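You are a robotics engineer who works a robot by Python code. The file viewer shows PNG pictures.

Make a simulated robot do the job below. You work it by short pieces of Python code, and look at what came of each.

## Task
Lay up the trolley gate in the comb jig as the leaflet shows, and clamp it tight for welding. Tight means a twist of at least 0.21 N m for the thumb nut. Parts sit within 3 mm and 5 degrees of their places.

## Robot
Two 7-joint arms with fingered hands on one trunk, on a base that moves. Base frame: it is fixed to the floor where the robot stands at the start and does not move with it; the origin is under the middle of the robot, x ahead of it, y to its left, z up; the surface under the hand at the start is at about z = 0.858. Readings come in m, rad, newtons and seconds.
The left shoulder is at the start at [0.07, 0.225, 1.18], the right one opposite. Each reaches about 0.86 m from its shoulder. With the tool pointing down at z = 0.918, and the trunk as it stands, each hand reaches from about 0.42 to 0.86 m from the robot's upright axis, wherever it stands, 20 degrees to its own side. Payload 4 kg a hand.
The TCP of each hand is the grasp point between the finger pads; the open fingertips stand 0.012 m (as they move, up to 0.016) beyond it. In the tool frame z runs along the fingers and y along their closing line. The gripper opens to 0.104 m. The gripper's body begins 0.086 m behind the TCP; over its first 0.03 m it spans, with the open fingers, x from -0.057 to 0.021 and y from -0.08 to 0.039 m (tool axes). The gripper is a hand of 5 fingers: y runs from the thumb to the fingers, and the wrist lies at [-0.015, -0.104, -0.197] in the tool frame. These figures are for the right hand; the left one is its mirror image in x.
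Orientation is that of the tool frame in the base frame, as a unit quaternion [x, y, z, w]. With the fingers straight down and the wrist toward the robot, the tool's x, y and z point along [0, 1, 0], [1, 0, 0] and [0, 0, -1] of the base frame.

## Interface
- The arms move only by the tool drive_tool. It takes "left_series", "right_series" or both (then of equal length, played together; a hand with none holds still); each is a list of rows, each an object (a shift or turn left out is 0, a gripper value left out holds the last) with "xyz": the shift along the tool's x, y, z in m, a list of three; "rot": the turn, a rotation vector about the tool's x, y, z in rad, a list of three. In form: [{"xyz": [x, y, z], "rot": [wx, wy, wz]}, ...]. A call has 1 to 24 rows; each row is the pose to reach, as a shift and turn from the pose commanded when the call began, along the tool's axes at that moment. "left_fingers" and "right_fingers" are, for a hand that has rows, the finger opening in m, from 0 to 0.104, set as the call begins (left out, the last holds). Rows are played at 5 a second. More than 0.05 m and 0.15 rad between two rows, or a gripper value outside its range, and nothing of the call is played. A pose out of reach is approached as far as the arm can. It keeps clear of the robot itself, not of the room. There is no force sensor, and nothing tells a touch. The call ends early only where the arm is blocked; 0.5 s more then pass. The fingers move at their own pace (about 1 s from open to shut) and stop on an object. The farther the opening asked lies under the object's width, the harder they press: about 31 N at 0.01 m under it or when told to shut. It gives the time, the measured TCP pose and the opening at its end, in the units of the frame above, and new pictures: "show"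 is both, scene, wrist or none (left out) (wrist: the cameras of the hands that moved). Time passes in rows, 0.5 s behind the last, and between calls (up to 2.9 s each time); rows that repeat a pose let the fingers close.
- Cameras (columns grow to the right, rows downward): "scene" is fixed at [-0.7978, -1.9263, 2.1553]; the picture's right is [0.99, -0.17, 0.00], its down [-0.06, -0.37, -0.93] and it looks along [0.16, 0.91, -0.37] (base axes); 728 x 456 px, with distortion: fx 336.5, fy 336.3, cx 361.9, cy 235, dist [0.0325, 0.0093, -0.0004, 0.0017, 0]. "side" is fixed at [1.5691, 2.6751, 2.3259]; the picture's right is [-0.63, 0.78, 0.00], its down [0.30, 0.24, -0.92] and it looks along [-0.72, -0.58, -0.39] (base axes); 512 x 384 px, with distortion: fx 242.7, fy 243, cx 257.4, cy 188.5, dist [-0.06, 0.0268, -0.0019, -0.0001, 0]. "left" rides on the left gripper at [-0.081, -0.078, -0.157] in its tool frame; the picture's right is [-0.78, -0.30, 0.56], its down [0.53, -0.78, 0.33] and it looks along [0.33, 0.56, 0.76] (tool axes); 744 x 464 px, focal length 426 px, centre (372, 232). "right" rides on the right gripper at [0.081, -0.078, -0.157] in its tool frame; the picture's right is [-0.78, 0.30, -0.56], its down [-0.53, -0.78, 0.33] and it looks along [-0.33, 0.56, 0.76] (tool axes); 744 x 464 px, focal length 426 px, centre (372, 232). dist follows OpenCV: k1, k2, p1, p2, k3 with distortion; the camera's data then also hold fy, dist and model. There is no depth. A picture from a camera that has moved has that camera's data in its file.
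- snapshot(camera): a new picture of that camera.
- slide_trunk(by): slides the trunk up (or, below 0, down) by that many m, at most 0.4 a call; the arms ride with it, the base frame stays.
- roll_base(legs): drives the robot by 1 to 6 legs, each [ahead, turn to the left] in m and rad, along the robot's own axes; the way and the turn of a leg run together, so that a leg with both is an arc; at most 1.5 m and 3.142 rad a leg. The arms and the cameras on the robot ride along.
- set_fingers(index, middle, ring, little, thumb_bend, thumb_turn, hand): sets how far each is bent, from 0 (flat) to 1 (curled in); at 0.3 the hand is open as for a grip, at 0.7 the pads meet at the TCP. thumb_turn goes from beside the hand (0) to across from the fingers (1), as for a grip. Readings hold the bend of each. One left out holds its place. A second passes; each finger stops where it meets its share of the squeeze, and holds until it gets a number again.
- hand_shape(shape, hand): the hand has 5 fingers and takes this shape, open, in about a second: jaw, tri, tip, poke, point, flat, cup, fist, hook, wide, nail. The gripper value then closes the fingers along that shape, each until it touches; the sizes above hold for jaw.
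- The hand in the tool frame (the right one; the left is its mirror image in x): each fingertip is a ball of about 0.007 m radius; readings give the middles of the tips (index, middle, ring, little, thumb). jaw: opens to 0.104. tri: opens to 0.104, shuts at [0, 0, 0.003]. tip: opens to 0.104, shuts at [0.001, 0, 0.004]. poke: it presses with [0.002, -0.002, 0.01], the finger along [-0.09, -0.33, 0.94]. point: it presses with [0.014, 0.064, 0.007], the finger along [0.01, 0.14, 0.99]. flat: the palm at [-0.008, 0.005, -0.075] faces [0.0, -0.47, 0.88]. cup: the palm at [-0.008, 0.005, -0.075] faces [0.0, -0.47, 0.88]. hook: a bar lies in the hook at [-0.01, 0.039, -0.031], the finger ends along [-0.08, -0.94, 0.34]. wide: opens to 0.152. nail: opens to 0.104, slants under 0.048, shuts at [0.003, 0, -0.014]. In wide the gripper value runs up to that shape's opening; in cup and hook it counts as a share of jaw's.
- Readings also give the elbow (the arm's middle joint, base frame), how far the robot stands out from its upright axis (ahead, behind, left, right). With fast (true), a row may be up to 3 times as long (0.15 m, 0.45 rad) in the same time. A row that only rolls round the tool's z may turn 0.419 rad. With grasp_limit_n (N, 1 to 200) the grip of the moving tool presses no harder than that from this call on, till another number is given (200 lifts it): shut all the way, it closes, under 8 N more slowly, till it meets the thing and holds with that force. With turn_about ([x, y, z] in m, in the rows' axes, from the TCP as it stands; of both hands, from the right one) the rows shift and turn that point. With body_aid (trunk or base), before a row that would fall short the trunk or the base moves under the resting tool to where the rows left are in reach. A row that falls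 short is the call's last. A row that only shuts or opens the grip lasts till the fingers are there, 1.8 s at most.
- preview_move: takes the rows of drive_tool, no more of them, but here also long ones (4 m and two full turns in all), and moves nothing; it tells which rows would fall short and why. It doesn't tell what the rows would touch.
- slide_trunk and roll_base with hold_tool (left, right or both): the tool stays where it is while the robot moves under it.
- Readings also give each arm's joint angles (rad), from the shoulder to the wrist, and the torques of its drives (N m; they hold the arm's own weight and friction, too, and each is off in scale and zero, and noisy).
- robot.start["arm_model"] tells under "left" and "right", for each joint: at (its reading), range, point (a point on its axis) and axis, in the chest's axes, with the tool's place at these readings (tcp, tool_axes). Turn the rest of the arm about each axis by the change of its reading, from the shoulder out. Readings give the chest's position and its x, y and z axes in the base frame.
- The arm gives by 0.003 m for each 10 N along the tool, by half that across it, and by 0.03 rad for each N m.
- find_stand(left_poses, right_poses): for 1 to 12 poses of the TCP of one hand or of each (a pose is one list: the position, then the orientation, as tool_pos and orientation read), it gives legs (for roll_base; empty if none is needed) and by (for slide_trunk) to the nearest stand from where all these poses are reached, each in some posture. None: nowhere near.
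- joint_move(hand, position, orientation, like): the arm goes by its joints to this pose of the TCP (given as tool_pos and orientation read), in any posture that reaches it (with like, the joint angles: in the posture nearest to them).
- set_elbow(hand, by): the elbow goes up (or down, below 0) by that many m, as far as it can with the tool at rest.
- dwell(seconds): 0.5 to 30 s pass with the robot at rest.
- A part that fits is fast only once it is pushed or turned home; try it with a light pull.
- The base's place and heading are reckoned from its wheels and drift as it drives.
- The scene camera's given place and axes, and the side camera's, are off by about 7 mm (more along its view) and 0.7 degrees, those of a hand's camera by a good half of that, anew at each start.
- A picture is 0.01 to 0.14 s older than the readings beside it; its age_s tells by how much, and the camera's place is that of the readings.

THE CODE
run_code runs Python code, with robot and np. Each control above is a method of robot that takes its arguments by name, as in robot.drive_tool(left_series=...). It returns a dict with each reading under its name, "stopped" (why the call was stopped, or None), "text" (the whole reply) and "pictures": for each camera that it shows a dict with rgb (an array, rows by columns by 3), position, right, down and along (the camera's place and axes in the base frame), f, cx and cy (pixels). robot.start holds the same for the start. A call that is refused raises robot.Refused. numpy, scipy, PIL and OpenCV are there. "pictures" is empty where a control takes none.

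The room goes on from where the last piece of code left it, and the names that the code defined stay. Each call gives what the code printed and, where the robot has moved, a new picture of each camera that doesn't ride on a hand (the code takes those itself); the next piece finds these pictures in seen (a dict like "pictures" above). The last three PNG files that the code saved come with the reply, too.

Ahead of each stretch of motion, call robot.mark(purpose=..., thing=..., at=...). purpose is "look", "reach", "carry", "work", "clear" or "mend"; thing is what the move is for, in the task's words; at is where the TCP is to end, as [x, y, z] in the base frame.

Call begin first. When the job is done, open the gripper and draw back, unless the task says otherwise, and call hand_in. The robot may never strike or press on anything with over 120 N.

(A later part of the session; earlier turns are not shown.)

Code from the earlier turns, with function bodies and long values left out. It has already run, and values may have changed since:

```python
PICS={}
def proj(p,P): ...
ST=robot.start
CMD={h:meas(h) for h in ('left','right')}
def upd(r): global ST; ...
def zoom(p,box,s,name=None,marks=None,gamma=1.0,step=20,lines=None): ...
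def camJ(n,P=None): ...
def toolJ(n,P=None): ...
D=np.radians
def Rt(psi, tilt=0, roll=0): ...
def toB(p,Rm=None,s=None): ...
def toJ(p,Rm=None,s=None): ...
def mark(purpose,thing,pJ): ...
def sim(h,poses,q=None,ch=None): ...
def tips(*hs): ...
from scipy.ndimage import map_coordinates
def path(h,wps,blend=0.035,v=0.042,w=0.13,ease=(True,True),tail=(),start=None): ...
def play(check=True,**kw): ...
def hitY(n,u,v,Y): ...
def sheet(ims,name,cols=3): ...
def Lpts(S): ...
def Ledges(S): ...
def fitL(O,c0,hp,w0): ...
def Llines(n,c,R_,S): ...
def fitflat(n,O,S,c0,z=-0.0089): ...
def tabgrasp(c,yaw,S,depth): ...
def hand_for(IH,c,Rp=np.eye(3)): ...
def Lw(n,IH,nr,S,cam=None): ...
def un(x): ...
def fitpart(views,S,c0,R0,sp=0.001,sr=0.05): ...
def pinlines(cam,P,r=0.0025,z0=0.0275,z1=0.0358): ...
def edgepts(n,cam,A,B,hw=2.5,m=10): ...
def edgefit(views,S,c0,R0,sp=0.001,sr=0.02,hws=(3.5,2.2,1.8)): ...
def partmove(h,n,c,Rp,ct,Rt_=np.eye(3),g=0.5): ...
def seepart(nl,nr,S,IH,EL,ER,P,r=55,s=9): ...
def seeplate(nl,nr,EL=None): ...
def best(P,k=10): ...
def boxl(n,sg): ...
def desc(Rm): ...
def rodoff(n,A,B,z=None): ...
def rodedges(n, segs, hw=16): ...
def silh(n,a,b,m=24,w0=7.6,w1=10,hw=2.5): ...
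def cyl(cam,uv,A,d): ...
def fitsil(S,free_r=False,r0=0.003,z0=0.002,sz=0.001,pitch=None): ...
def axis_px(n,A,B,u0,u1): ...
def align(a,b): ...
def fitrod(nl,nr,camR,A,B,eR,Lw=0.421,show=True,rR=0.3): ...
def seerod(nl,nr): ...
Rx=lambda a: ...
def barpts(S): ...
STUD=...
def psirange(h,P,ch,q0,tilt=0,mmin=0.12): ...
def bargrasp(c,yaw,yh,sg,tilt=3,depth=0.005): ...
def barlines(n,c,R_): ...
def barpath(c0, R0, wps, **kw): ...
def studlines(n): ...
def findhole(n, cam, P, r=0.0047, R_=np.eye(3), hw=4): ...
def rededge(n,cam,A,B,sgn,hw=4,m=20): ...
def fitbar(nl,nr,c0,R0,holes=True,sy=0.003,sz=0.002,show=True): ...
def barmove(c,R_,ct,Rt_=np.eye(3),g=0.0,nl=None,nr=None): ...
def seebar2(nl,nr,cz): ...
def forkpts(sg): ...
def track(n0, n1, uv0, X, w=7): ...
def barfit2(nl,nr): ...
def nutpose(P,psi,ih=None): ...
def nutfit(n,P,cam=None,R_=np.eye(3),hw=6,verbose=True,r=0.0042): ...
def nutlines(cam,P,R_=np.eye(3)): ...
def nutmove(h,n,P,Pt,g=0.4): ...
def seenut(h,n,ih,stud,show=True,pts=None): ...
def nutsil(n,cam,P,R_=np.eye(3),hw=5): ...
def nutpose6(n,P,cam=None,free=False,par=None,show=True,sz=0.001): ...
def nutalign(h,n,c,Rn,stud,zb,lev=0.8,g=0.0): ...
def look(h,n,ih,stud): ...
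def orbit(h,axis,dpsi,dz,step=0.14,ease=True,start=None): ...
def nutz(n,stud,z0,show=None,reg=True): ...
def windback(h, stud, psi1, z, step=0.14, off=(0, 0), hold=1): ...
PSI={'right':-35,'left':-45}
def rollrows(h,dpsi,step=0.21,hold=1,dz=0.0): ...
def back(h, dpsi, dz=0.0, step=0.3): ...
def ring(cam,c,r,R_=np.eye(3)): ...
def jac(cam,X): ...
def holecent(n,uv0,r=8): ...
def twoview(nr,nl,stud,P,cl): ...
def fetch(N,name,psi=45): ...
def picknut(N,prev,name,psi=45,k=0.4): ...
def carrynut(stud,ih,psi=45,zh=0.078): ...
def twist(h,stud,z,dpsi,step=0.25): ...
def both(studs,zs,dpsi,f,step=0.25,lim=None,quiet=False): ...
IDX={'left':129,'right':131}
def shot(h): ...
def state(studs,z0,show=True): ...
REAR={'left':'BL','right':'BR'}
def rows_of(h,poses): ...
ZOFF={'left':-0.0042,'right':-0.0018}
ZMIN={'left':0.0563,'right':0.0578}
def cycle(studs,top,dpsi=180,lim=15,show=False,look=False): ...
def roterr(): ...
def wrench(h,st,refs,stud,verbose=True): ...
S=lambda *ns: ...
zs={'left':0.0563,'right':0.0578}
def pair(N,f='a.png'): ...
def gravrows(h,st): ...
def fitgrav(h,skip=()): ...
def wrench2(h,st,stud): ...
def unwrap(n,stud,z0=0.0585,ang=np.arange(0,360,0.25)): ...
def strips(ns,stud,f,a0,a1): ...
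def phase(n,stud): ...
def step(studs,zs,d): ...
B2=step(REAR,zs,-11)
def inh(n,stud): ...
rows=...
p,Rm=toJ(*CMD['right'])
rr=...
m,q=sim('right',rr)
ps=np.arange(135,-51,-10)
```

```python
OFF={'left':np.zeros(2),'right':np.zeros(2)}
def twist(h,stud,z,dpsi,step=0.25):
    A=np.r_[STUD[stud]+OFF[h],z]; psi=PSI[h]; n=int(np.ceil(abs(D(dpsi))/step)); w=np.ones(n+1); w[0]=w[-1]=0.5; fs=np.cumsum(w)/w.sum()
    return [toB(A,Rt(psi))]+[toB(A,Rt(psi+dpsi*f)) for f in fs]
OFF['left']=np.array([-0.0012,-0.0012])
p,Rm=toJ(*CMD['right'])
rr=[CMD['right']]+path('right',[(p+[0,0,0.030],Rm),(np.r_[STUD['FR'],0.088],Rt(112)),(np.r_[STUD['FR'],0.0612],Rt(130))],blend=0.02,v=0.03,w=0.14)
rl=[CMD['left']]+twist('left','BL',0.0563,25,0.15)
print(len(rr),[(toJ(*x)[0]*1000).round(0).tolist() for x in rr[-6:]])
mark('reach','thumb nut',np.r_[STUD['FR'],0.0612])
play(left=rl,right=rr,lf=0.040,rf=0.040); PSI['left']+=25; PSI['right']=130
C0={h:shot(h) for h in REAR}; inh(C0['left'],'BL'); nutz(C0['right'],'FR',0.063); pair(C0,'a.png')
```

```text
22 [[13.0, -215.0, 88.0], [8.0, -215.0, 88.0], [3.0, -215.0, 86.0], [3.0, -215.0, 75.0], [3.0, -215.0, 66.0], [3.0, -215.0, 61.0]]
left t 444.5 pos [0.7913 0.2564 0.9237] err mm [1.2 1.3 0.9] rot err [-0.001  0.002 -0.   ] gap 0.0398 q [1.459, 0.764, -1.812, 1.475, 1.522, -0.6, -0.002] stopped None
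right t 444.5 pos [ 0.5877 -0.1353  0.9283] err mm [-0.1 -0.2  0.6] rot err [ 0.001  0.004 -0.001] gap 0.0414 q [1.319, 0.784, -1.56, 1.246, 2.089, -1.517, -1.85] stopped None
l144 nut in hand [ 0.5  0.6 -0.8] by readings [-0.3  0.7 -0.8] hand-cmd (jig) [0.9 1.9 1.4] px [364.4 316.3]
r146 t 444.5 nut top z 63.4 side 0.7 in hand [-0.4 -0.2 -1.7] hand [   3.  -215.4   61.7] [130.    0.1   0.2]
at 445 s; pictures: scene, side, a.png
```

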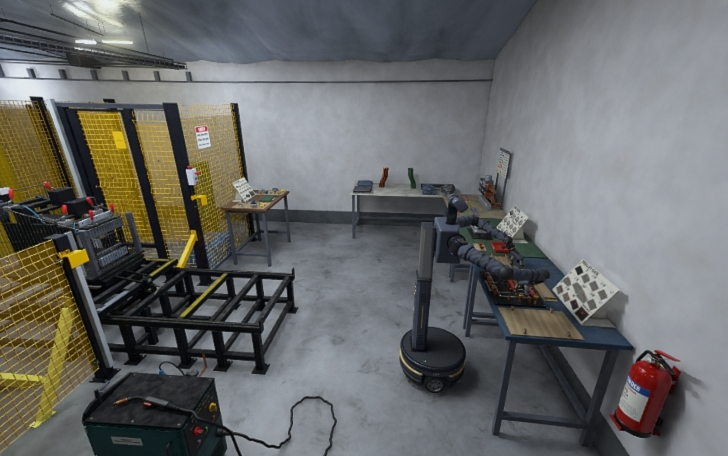

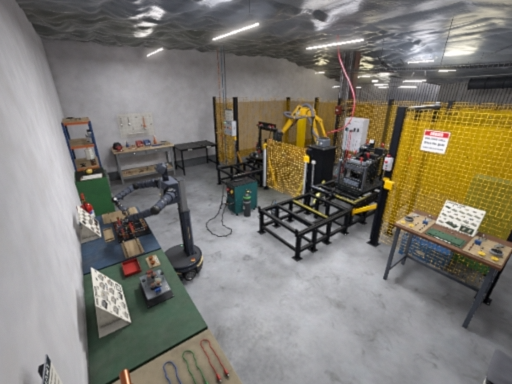

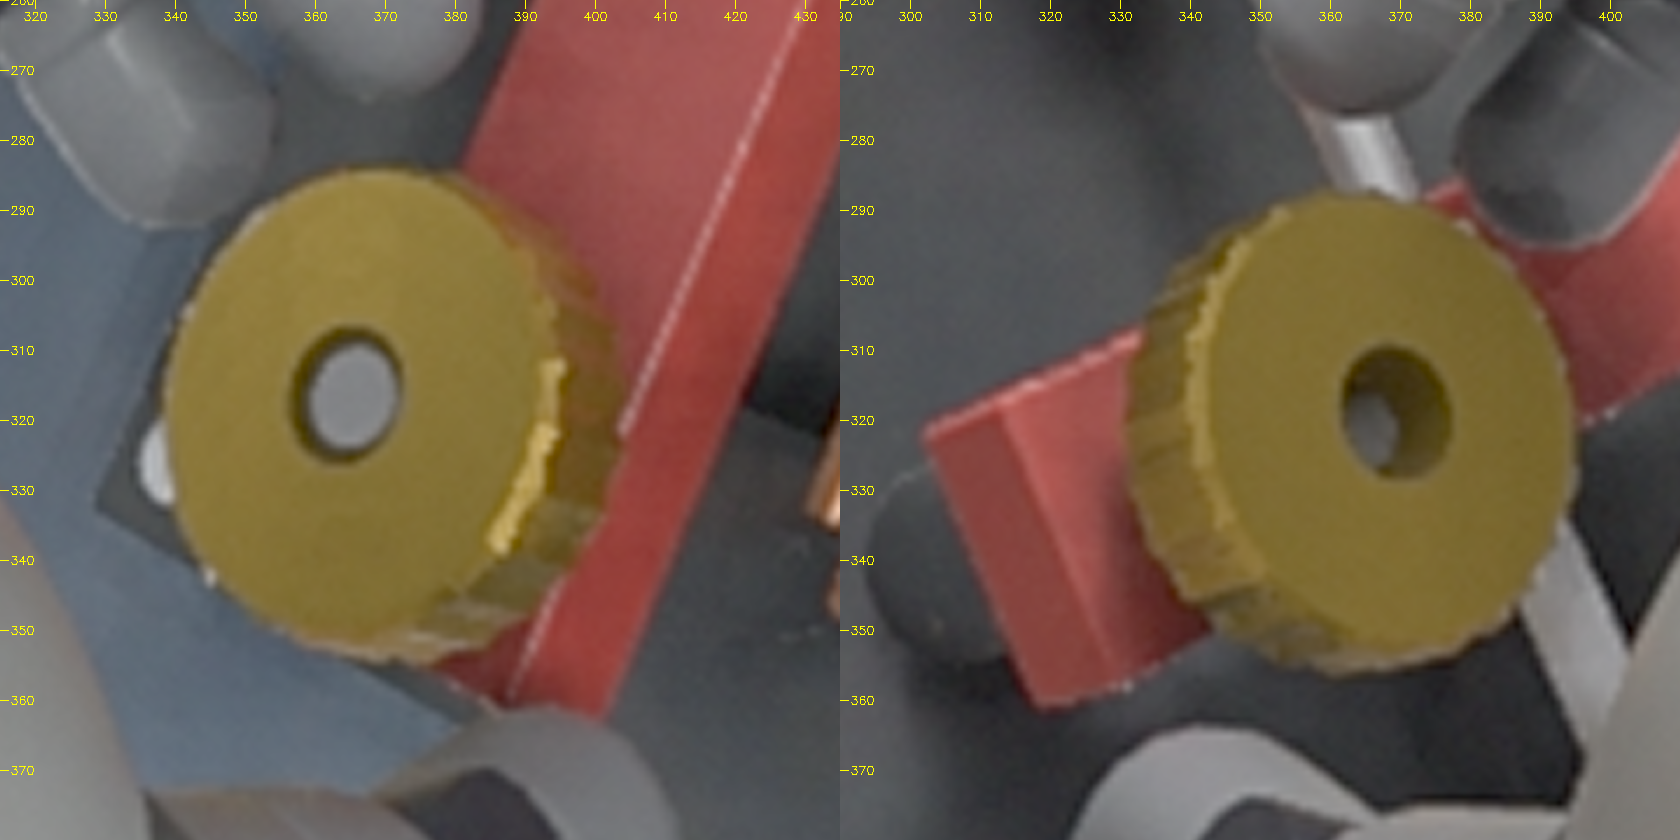

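```python
mark('work','thumb nut',np.r_[STUD['BL'],0.058])
play(left=[CMD['left']]*2,lf=0.0,grasp_limit_n=200)
n=shot('left'); inh(n,'BL'); tips('left'); wrench2('left',ST,'BL')
C1=step({'left':'BL'},zs,-24); inh(C1['left'],'BL'); pair(C1,'a.png')
strips(['l141',C0['left'],C1['left']],'BL','b.png',120,240)
```

```text
left t 446.2 pos [0.7905 0.2571 0.9243] err mm [0.4 2.  1.5] rot err [-0.001  0.002 -0.   ] gap 0.0176 q [1.457, 0.764, -1.813, 1.477, 1.518, -0.6, 0.002] stopped None
l145 nut in hand [ 1.1  1.6 -1.6] by readings [ 0.   1.1 -1.6] hand-cmd (jig) [0.3 1.9 0.6] px [361.6 314.5]
left 0.0176 [[-11.5, 15.0, 3.7], [12.4, 16.8, 3.7], [-0.9, -17.2, 2.0]] [0.64, 0.63, 1.0, 1.0, 0.61, 1.0]
left force on nut [ 2.8 -1.6  0.2] moment [ 0.    0.   -0.04] +- [1.53 1.56 2.2  0.08] res [ 0.3  0.3 -0.4  0.4 -0.4  0.2  0.   0.   0. ] d [ 0.72 -0.88  1.27 -0.83 -0.06  0.55 -0.05]
left t 447.8 pos [0.7905 0.256  0.9239] err mm [0.4 0.9 1.1] rot err [-0.002  0.002  0.006] gap 0.0181 q [1.346, 0.717, -1.614, 1.281, 1.915, -0.822, -0.785] stopped None
left 0.0181 [[-5.8, 15.3, 3.7], [11.2, 15.2, 2.6], [-5.8, -18.3, 2.0]] [0.63, 0.65, 1.0, 1.0, 0.61, 0.98]
left force on nut [ 2.  -0.5  2.5] moment [ 0.   -0.   -0.02] +- [1.07 1.47 1.86 0.08] res [-0.1  0.2 -0.  -0.   0.2  0.1 -0.   0.  -0. ] d [ 2.1  -0.21  1.48 -0.32 -0.07  0.56 -0.05]
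     l146 psi -64 knurl (12.7, 0.26)
left rot err tool [-0.0018 -0.0022 -0.0056]
right rot err tool [-0.0028  0.0035  0.0015]
l146 nut in hand [ 2.4 -0.5 -1.3] by readings [ 1.2 -0.6 -1.3] hand-cmd (jig) [0.4 0.1 0.9] px [361.1 320.5]
at 448 s; pictures: scene, side, a.png, b.png
```

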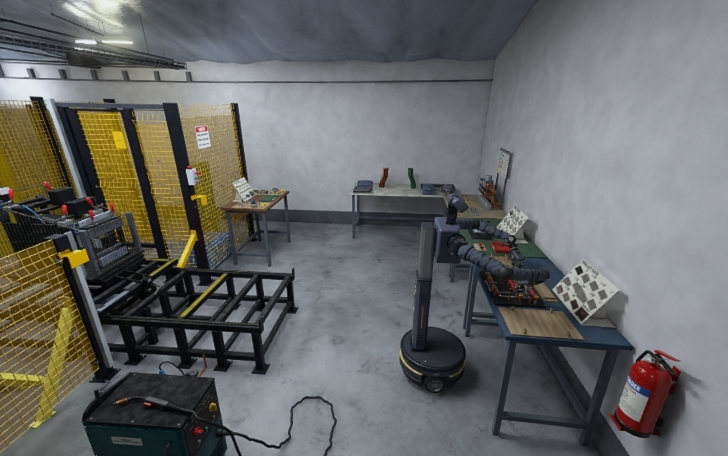

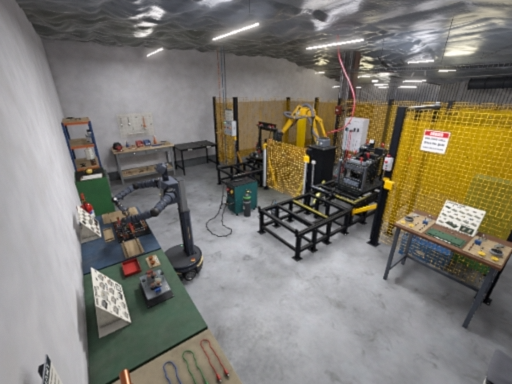

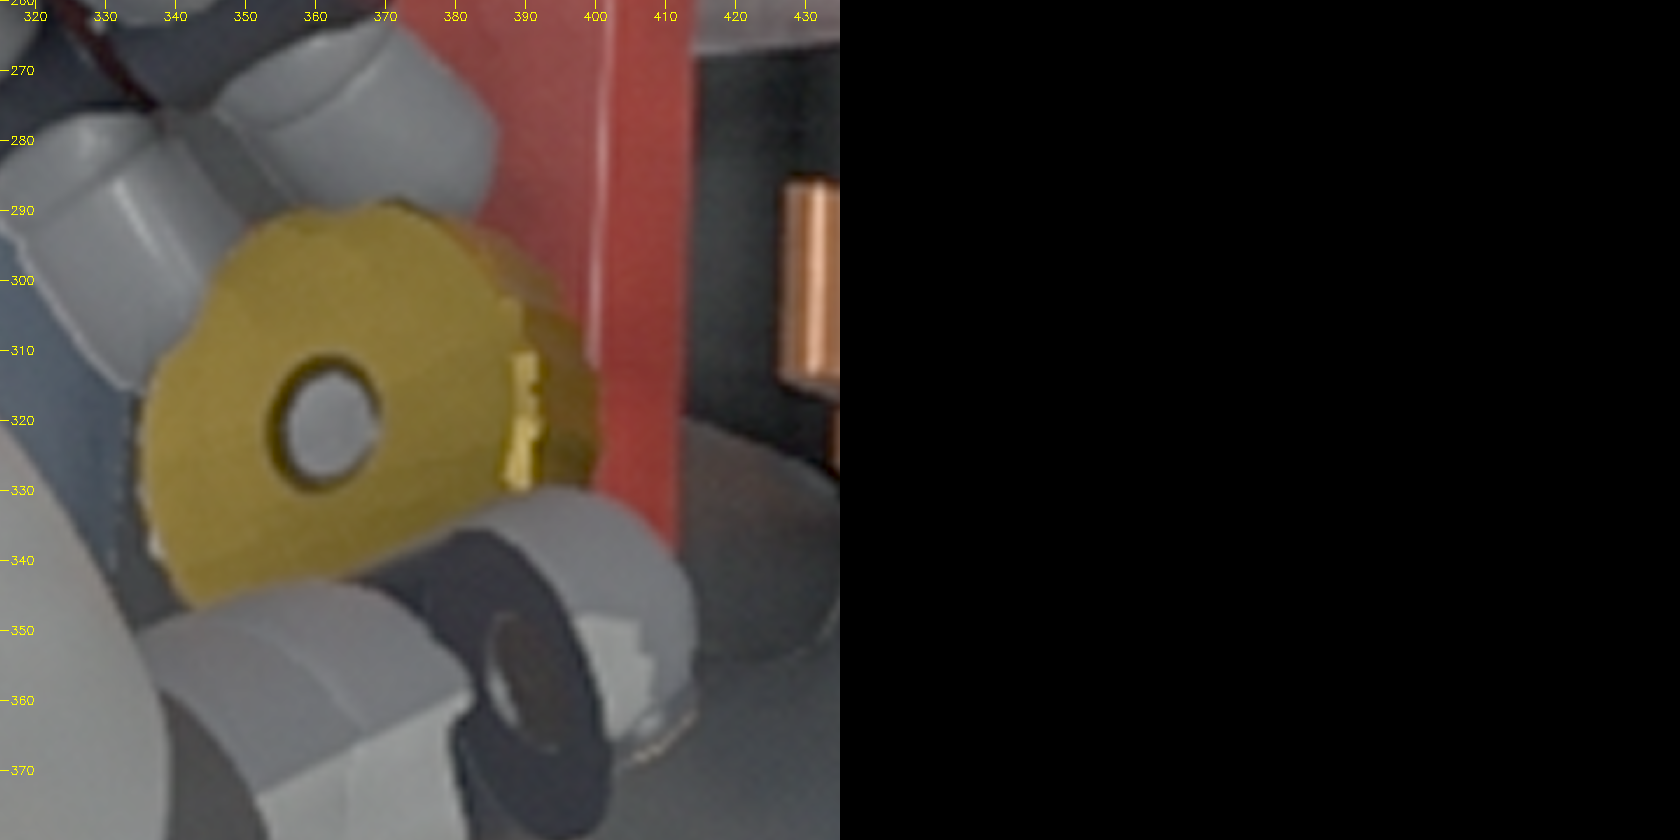

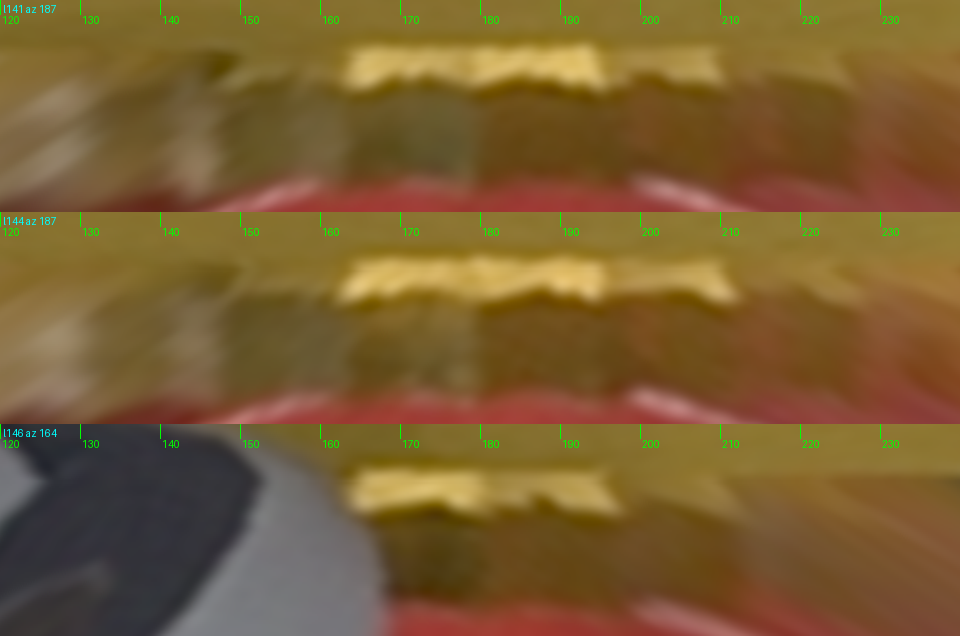

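```python
for k in range(2):
    upd(robot.dwell(seconds=0.5)); print(ST['t'],ST['left_joint torques'],ST['right_joint torques']); tips('left'); wrench2('left',ST,'BL')
n=shot('left'); inh(n,'BL')
sheet([zoom(PICS[m],(315,260,435,380),7,None,step=10,gamma=0.6) for m in ('l145',n)],'a.png',2)
```

```text
448.4 [21.0, 1.35, 9.01, -0.53, 0.02, 1.04, -0.19] [17.91, 3.02, 6.46, 0.83, 0.82, -0.48, -0.3]
left 0.0181 [[-5.8, 15.3, 3.7], [11.2, 15.2, 2.6], [-6.0, -18.0, 2.3]] [0.63, 0.64, 1.0, 1.0, 0.61, 0.99]
left force on nut [3.3 0.9 3.1] moment [-0.    0.   -0.17] +- [1.08 1.47 1.86 0.08] res [ 0.5  0.7 -0.6  0.8 -0.4  0.4  0.  -0.   0.1] d [ 2.06 -0.08  2.05 -1.48 -0.2   0.55 -0.24]
448.9 [21.64, 2.36, 8.35, 0.03, -0.34, 1.36, -0.23] [17.9, 2.92, 6.42, 0.55, 0.78, -0.49, -0.33]
left 0.0176 [[-5.8, 15.3, 3.7], [11.7, 15.5, 2.6], [-6.0, -18.0, 2.3]] [0.63, 0.64, 1.0, 1.0, 0.61, 0.99]
left force on nut [4.4 0.  1.8] moment [ 0.   -0.   -0.17] +- [1.08 1.47 1.86 0.08] res [-0.2 -0.2  0.2 -0.4  0.4 -0.1 -0.   0.  -0. ] d [ 2.7   0.92  1.4  -0.94 -0.57  0.88 -0.28]
l147 nut in hand [ 3.4  0.1 -0.6] by readings [ 2.9 -0.5 -0.6] hand-cmd (jig) [-1.2 -0.6  1.6] px [359.8 320.5]
at 449 s; pictures: scene, side, a.png
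```

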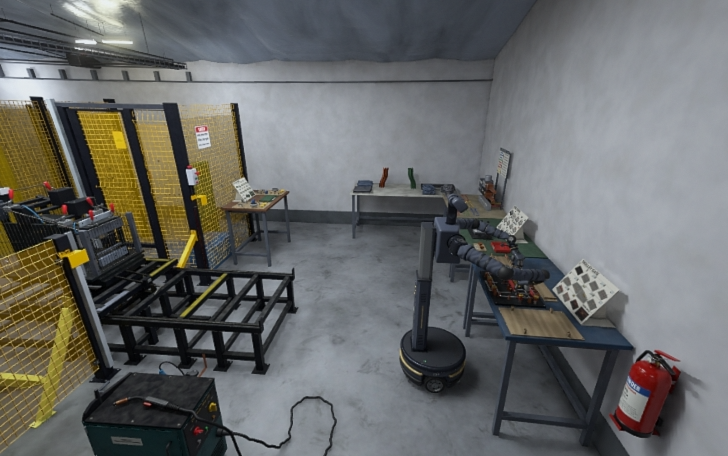

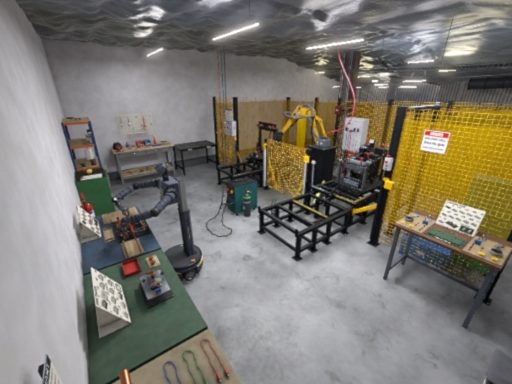

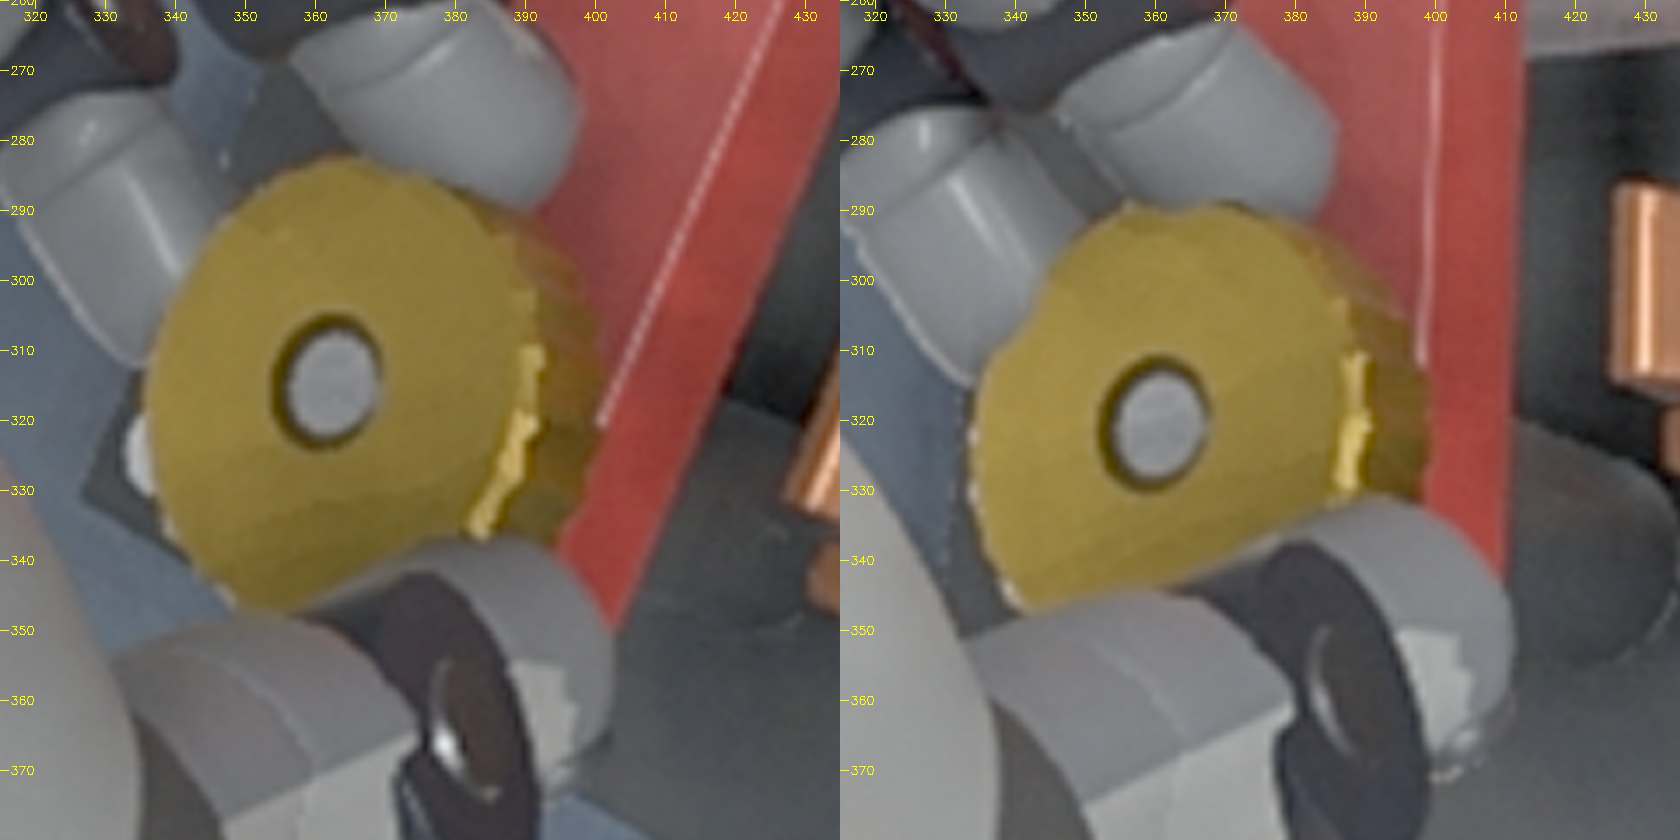

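```python
OFF['left']=np.zeros(2)
p,Rm=toJ(*CMD['left'])
rl=[CMD['left']]+path('left',[(p+[0,0,0.031],Rm),(np.r_[STUD['FL'],0.087],Rt(28)),(np.r_[STUD['FL'],0.0602],Rt(45))],blend=0.02,v=0.03,w=0.14)
print(len(rl),[(toJ(*x)[0]*1000).round(0).tolist() for x in rl[:4]+rl[-6:]])
n0=shot('left')
mark('reach','thumb nut',np.r_[STUD['FL'],0.0602])
play(left=rl,lf=0.040); PSI['left']=45
FRONT={'left':'FL','right':'FR'}
state(FRONT,{'left':0.0642,'right':0.063})
```

```text
17 [[98.0, 214.0, 56.0], [97.0, 214.0, 72.0], [92.0, 214.0, 87.0], [84.0, 214.0, 87.0], [19.0, 215.0, 87.0], [11.0, 215.0, 87.0], [4.0, 215.0, 86.0], [3.0, 215.0, 75.0], [3.0, 215.0, 65.0], [3.0, 215.0, 60.0]]
left t 453.5 pos [0.6984 0.2816 0.9283] err mm [-0.4  0.9  1.6] rot err [-0.004 -0.002 -0.001] gap 0.0405 q [1.384, 0.648, -1.756, 1.916, 0.761, -1.67, 2.105] stopped None
l149 t 453.5 nut top z 64.4 side 0.4 in hand [-2.2 -1.1 -3.2] hand [  2.4 217.6  61.2] [45.   0.  -0.3]
left 0.0405 [[-8.4, 27.0, 4.7], [8.6, 27.2, 4.3], [0.0, -27.3, 4.1]] [0.55, 0.55, 0.95, 0.97, 0.54, 1.0]
   tq [15.91, 0.8, 6.13, 1.54, -0.89, -0.35, 0.05]
r147 t 453.5 nut top z 63.4 side 0.8 in hand [-0.5  0.1 -1.6] hand [   3.2 -215.7   61.8] [129.9   0.1   0.2]
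right 0.0414 [[9.2, 27.5, 4.6], [-8.9, 27.6, 3.7], [-0.7, -28.7, 2.3]] [0.55, 0.55, 0.95, 0.96, 0.53, 1.0]
   tq [17.59, 2.58, 6.47, 0.57, 0.84, -0.49, -0.34]
at 454 s; pictures: scene, side, a.png
```

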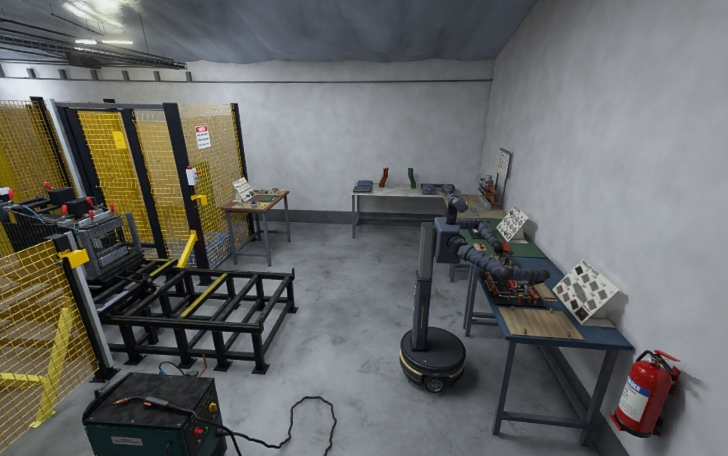

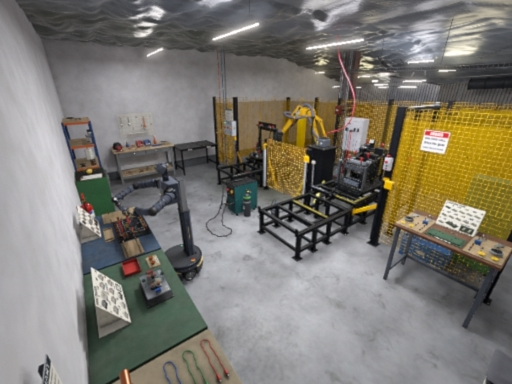

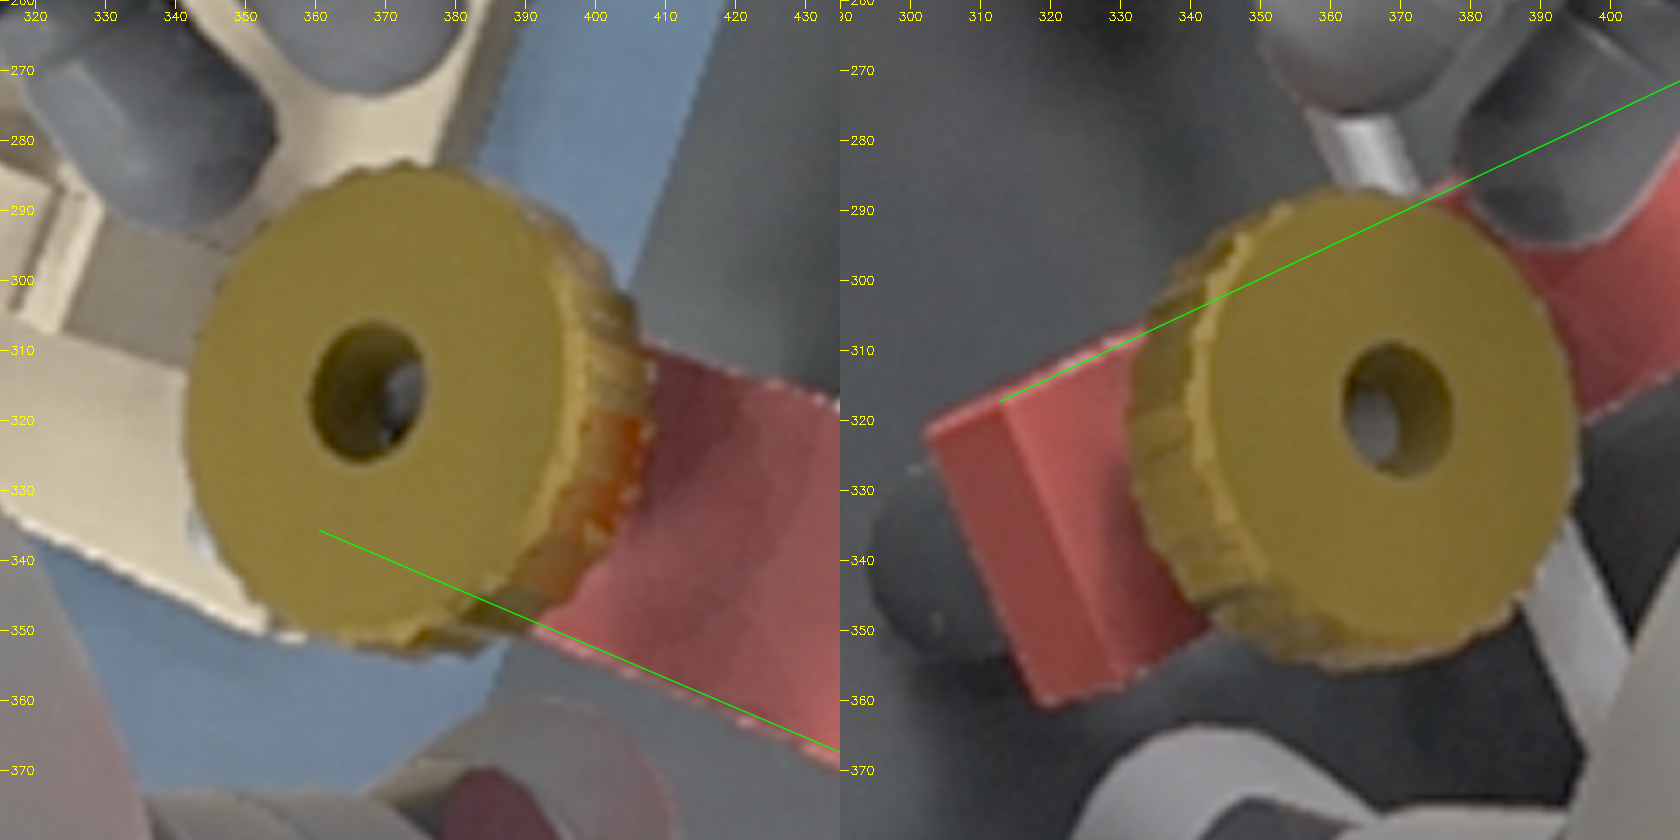

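```python
def both2(studs,zs,dps,f,step=0.25,lim=None):
    big=max(abs(v) for v in dps.values())
    ser={h:twist(h,studs[h],zs[h],dps[h],step*abs(dps[h])/big+1e-9) for h in studs}
    kw={('lf' if h=='left' else 'rf'):f for h in studs}
    if lim: kw['grasp_limit_n']=lim
    r=play(**ser,**kw)
    for h in studs: PSI[h]+=dps[h]
    return r
TURN={'left':0,'right':360}
def zc(h): return max(0.0642-TURN[h]/360*0.00125+ZOFF[h],ZMIN[h])
def fwd(dps,lim=15,step=0.27):
    both2(FRONT,{h:zc(h) for h in FRONT},{h:-dps[h] for h in FRONT},0.0,step=step,lim=lim)
    for h in FRONT: TURN[h]+=dps[h]
def bwd(dps): both2(FRONT,{h:zc(h) for h in FRONT},dps,0.040,step=0.33)
SW={'left':210,'right':160}
mark('work','thumb nut',np.r_[STUD['FR'],0.060])
fwd(SW); bwd(SW); fwd(SW); print(TURN,PSI)
state(FRONT,{h:0.0642-TURN[h]/360*0.00125 for h in FRONT})
```

```text
left t 458.5 pos [0.6982 0.2794 0.9286] err mm [-0.6 -1.3  2.1] rot err [-0.006  0.006 -0.001] gap 0.022 q [1.464, 0.429, -1.817, 1.042, 2.112, -1.717, -2.339] stopped None
right t 458.5 pos [ 0.5891 -0.1349  0.9265] err mm [ 1.3  0.2 -1.1] rot err [-0.002 -0.001 -0.002] gap 0.0219 q [1.206, 0.923, -1.562, 2.044, 0.602, -1.532, 1.763] stopped None
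left t 462.9 pos [0.6992 0.2821 0.9283] err mm [0.4 1.4 2.5] rot err [-0.002  0.001  0.002] gap 0.0406 q [1.374, 0.644, -1.738, 1.908, 0.761, -1.677, 2.093] stopped None
right t 462.9 pos [ 0.589  -0.1354  0.9264] err mm [ 1.2 -0.3 -0.7] rot err [ 0.004 -0.001  0.004] gap 0.0403 q [1.339, 0.78, -1.59, 1.244, 2.108, -1.508, -1.864] stopped None
left t 467.8 pos [0.6976 0.2808 0.9279] err mm [-1.2  0.1  2.1] rot err [-0.006  0.008 -0.004] gap 0.0187 q [1.44, 0.436, -1.765, 1.042, 2.073, -1.742, -2.328] stopped None
right t 467.8 pos [ 0.587  -0.1351  0.926 ] err mm [-0.8 -0.  -1.1] rot err [-0.001 -0.003  0.006] gap 0.0219 q [1.253, 0.929, -1.62, 2.051, 0.614, -1.508, 1.784] stopped None
{'left': 420, 'right': 680} {'right': -30, 'left': -165}
l150 t 467.8 nut top z 62.2 side 0.3 in hand [ 0.3 -0.7 -1.5] hand [  1.7 215.4  60.7] [-165.2    0.4    0.3]
left 0.0187 [[-9.7, 15.9, 5.0], [9.8, 15.6, 4.3], [-0.6, -20.0, 3.1]] [0.63, 0.63, 1.0, 1.0, 0.6, 1.0]
   tq [20.77, 1.42, 5.41, -0.5, -0.19, -0.56, 0.13]
r148 t 467.8 nut top z 59.6 side 0.4 in hand [ 0.5 -0.4 -1. ] hand [   3.2 -215.7   58.5] [-29.7  -0.   -0.1]
right 0.0219 [[7.6, 17.7, 3.8], [-8.7, 17.0, 3.9], [-0.3, -18.8, 2.4]] [0.62, 0.62, 1.0, 1.0, 0.62, 1.0]
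   tq [14.56, 3.11, 6.6, 0.99, -0.78, -0.53, -0.34]
at 468 s; pictures: scene, side, a.png
```

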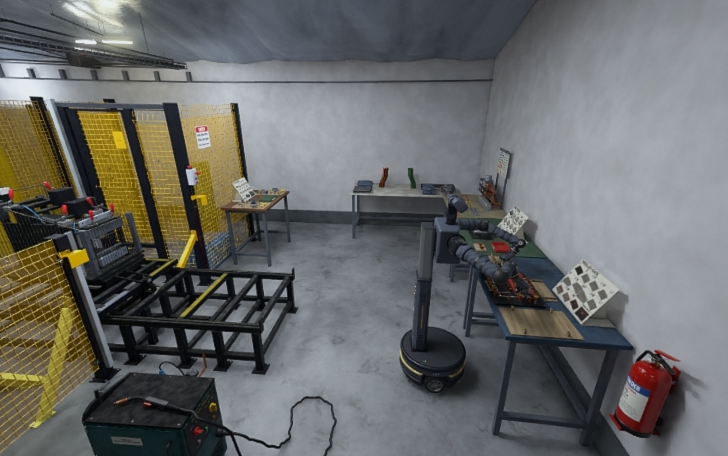

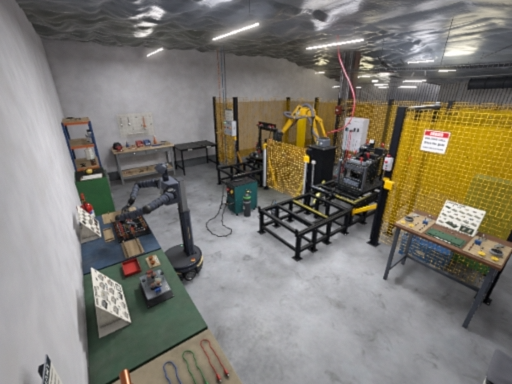

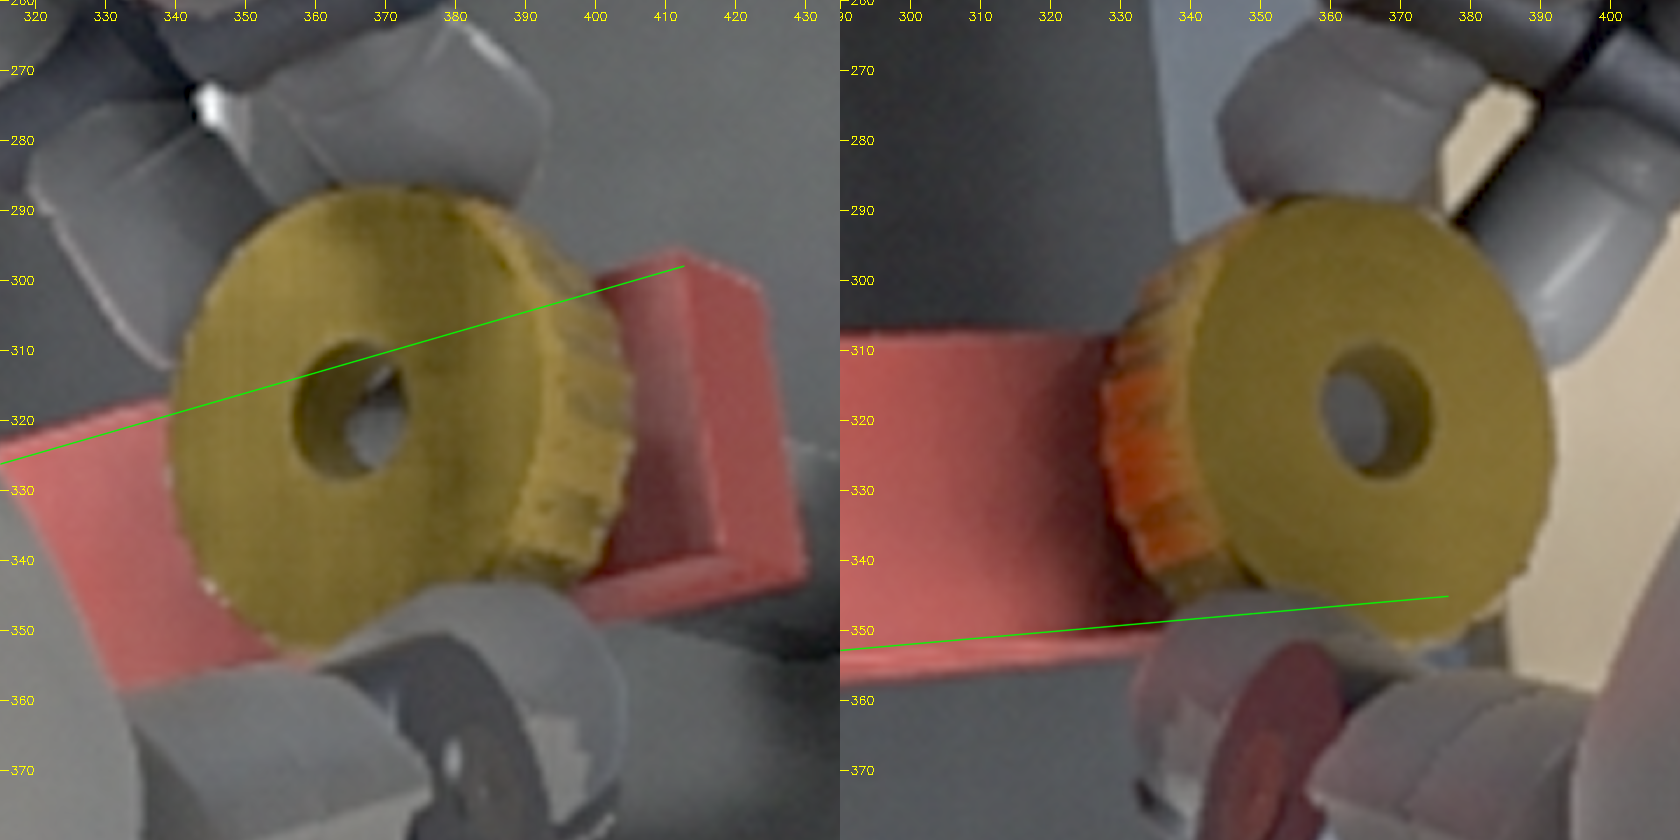

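```python
def depth(n,stud,z0,rs=0.0035,show=False):
    cam=camJ(n); P=nutfit(n,np.r_[STUD[stud],z0],hw=8,verbose=False); im=PICS[n]['rgb'].astype(float)
    d=cam['position']-P; az=np.arctan2(d[1],d[0])
    B=im[...,2]; best_=None
    # the far edge of the stud's grey top against the brass wall, by the blue channel
    t=az+np.pi+np.radians(np.arange(-55,56,5)); out=[]
    for dep in np.arange(0,0.008,0.00005):
        v=[]
        for r_ in (rs-0.0003,rs+0.0003):
            uv=proj(cam,P+np.c_[r_*np.cos(t),r_*np.sin(t),-dep+0*t]); v.append(map_coordinates(B,[uv[:,1],uv[:,0]],order=3))
        out.append((v[0]-v[1]).mean())
    out=np.array(out); deps=np.arange(0,0.008,0.00005); i=out.argmax(); w=np.clip(out-0.6*out[i],0,None); w[abs(np.arange(len(w))-i)>25]=0
    return round(float((w*deps).sum()/w.sum()*1000),2)
for n,a_ in (('l129',180),('l131',360),('l133',540),('l134',1260),('l135',1440),('l136',1620),('l137',1620),('l141',1620),('l144',1620)): print(n,a_,depth(n,'BL',0.0642-min(a_,1500)/360*0.00125))
for n,a_ in (('r131',180),('r133',360),('r135',540),('r136',1260),('r137',1440),('r138',1620),('r139',1620),('r143',1620),('r145',1620)): print(n,a_,depth(n,'BR',0.0642-min(a_,1500)/360*0.00125))
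print('FL',depth('l149','FL',0.0642),depth('l150','FL',0.0627),'FR',depth('r147','FR',0.063),depth('r148','FR',0.062))
```

```text
l129 180 6.04
l131 360 5.53
l133 540 4.81
l134 1260 2.28
l135 1440 1.66
l136 1620 1.31
l137 1620 1.34
l141 1620 1.54
l144 1620 1.35
r131 180 6.08
r133 360 5.48
r135 540 4.8
r136 1260 2.12
r137 1440 1.48
r138 1620 1.36
r139 1620 1.35
r143 1620 1.5
r145 1620 1.34
FL 6.62 4.85 FR 5.36 4.49
at 468 s; pictures: none, as the robot has not moved
```

```python
for k in range(4): bwd(SW); fwd(SW)
print(TURN,PSI)
state(FRONT,{h:0.0642-TURN[h]/360*0.00125 for h in FRONT})
print('FL',depth('l%d'%(IDX['left']-1),'FL',0.0598),'FR',depth('r%d'%(IDX['right']-1),'FR',0.0596))
```

```text
left t 472.3 pos [0.6998 0.2797 0.9262] err mm [ 1.  -1.   1.2] rot err [-0.005  0.003  0.004] gap 0.0408 q [1.34, 0.644, -1.696, 1.906, 0.74, -1.695, 2.077] stopped None
right t 472.3 pos [ 0.5872 -0.1356  0.9264] err mm [-0.6 -0.5 -0.1] rot err [0.004 0.001 0.   ] gap 0.04 q [1.36, 0.782, -1.628, 1.248, 2.129, -1.492, -1.868] stopped None
left t 476.8 pos [0.6997 0.2821 0.9252] err mm [0.9 1.4 0.2] rot err [-0.001 -0.001  0.003] gap 0.0227 q [1.442, 0.44, -1.775, 1.051, 2.072, -1.726, -2.32] stopped None
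right t 476.8 pos [ 0.5874 -0.1355  0.9257] err mm [-0.4 -0.4 -0.8] rot err [ 0.001  0.003 -0.002] gap 0.0208 q [1.293, 0.925, -1.669, 2.042, 0.634, -1.492, 1.805] stopped None
left t 481.2 pos [0.6991 0.2813 0.9264] err mm [0.3 0.6 2.1] rot err [-0.003  0.002  0.001] gap 0.0412 q [1.311, 0.649, -1.669, 1.908, 0.719, -1.709, 2.058] stopped None
right t 481.2 pos [ 0.5878 -0.1333  0.9267] err mm [0.  1.8 0.7] rot err [0.003 0.003 0.   ] gap 0.0389 q [1.386, 0.778, -1.676, 1.243, 2.159, -1.475, -1.876] stopped None
left t 485.9 pos [0.6997 0.2812 0.925 ] err mm [0.9 0.5 0.7] rot err [-0.011 -0.003  0.005] gap 0.0215 q [1.426, 0.44, -1.751, 1.042, 2.058, -1.731, -2.325] stopped None
right t 485.9 pos [ 0.5879 -0.1339  0.9261] err mm [0.1 1.2 0.1] rot err [0.003 0.003 0.002] gap 0.021 q [1.326, 0.922, -1.716, 2.04, 0.641, -1.471, 1.824] stopped None
left t 490.4 pos [0.6997 0.281  0.9251] err mm [0.9 0.3 1.5] rot err [-0.001 -0.002  0.004] gap 0.0404 q [1.34, 0.642, -1.705, 1.902, 0.737, -1.693, 2.079] stopped None
right t 490.4 pos [ 0.5894 -0.1371  0.9267] err mm [ 1.6 -2.   1.3] rot err [-0.002 -0.     0.   ] gap 0.0395 q [1.41, 0.784, -1.717, 1.253, 2.178, -1.454, -1.887] stopped None
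left t 495.2 pos [0.6999 0.2816 0.9247] err mm [1.1 0.9 1.1] rot err [-0.001  0.001 -0.004] gap 0.0209 q [1.436, 0.431, -1.78, 1.033, 2.075, -1.726, -2.335] stopped None
right t 495.2 pos [ 0.5884 -0.1344  0.9247] err mm [ 0.6  0.7 -0.7] rot err [ 0.003 -0.001  0.002] gap 0.0205 q [1.382, 0.915, -1.789, 2.04, 0.651, -1.445, 1.861] stopped None
left t 499.8 pos [0.6991 0.2807 0.9254] err mm [ 0.3 -0.   2.6] rot err [-0.001 -0.002  0.004] gap 0.0399 q [1.325, 0.646, -1.688, 1.904, 0.726, -1.7, 2.072] stopped None
right t 499.8 pos [ 0.5882 -0.134   0.9249] err mm [0.4 1.1 0. ] rot err [-0.002  0.002  0.002] gap 0.0392 q [1.431, 0.773, -1.756, 1.246, 2.199, -1.443, -1.895] stopped None
left t 505.3 pos [0.6987 0.2808 0.9253] err mm [-0.1  0.1  2.5] rot err [-0.     0.003  0.002] gap 0.0211 q [1.429, 0.436, -1.765, 1.042, 2.065, -1.731, -2.321] stopped None
right t 505.3 pos [ 0.5882 -0.1348  0.9249] err mm [0.4 0.3 0. ] rot err [0.    0.004 0.002] gap 0.0222 q [1.372, 0.915, -1.775, 2.04, 0.651, -1.452, 1.85] stopped None
{'left': 1260, 'right': 1320} {'right': -30, 'left': -165}
l151 t 505.3 nut top z 58.8 side 0.3 in hand [ 1.   0.1 -0.6] hand [  2.8 216.1  58.2] [-164.9    0.1    0. ]
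left 0.0211 [[-8.1, 17.2, 3.6], [10.2, 17.6, 3.7], [-0.7, -20.4, 3.3]] [0.62, 0.63, 1.0, 1.0, 0.61, 1.0]
   tq [21.08, 1.18, 5.64, 0.2, 0.53, -1.42, 0.17]
r149 t 505.3 nut top z 57.1 side 0.8 in hand [ 0.8 -1.1 -1.7] hand [   4.  -216.3   55.4] [-29.8  -0.5  -0.3]
right 0.0222 [[9.2, 17.1, 3.4], [-10.6, 16.8, 3.0], [-1.6, -20.1, 3.1]] [0.62, 0.63, 1.0, 1.0, 0.62, 1.0]
   tq [16.09, 1.93, 7.57, 0.75, -1.14, -0.13, -0.23]
FL 2.15 FR 2.11
at 505 s; pictures: scene, side, a.png
```

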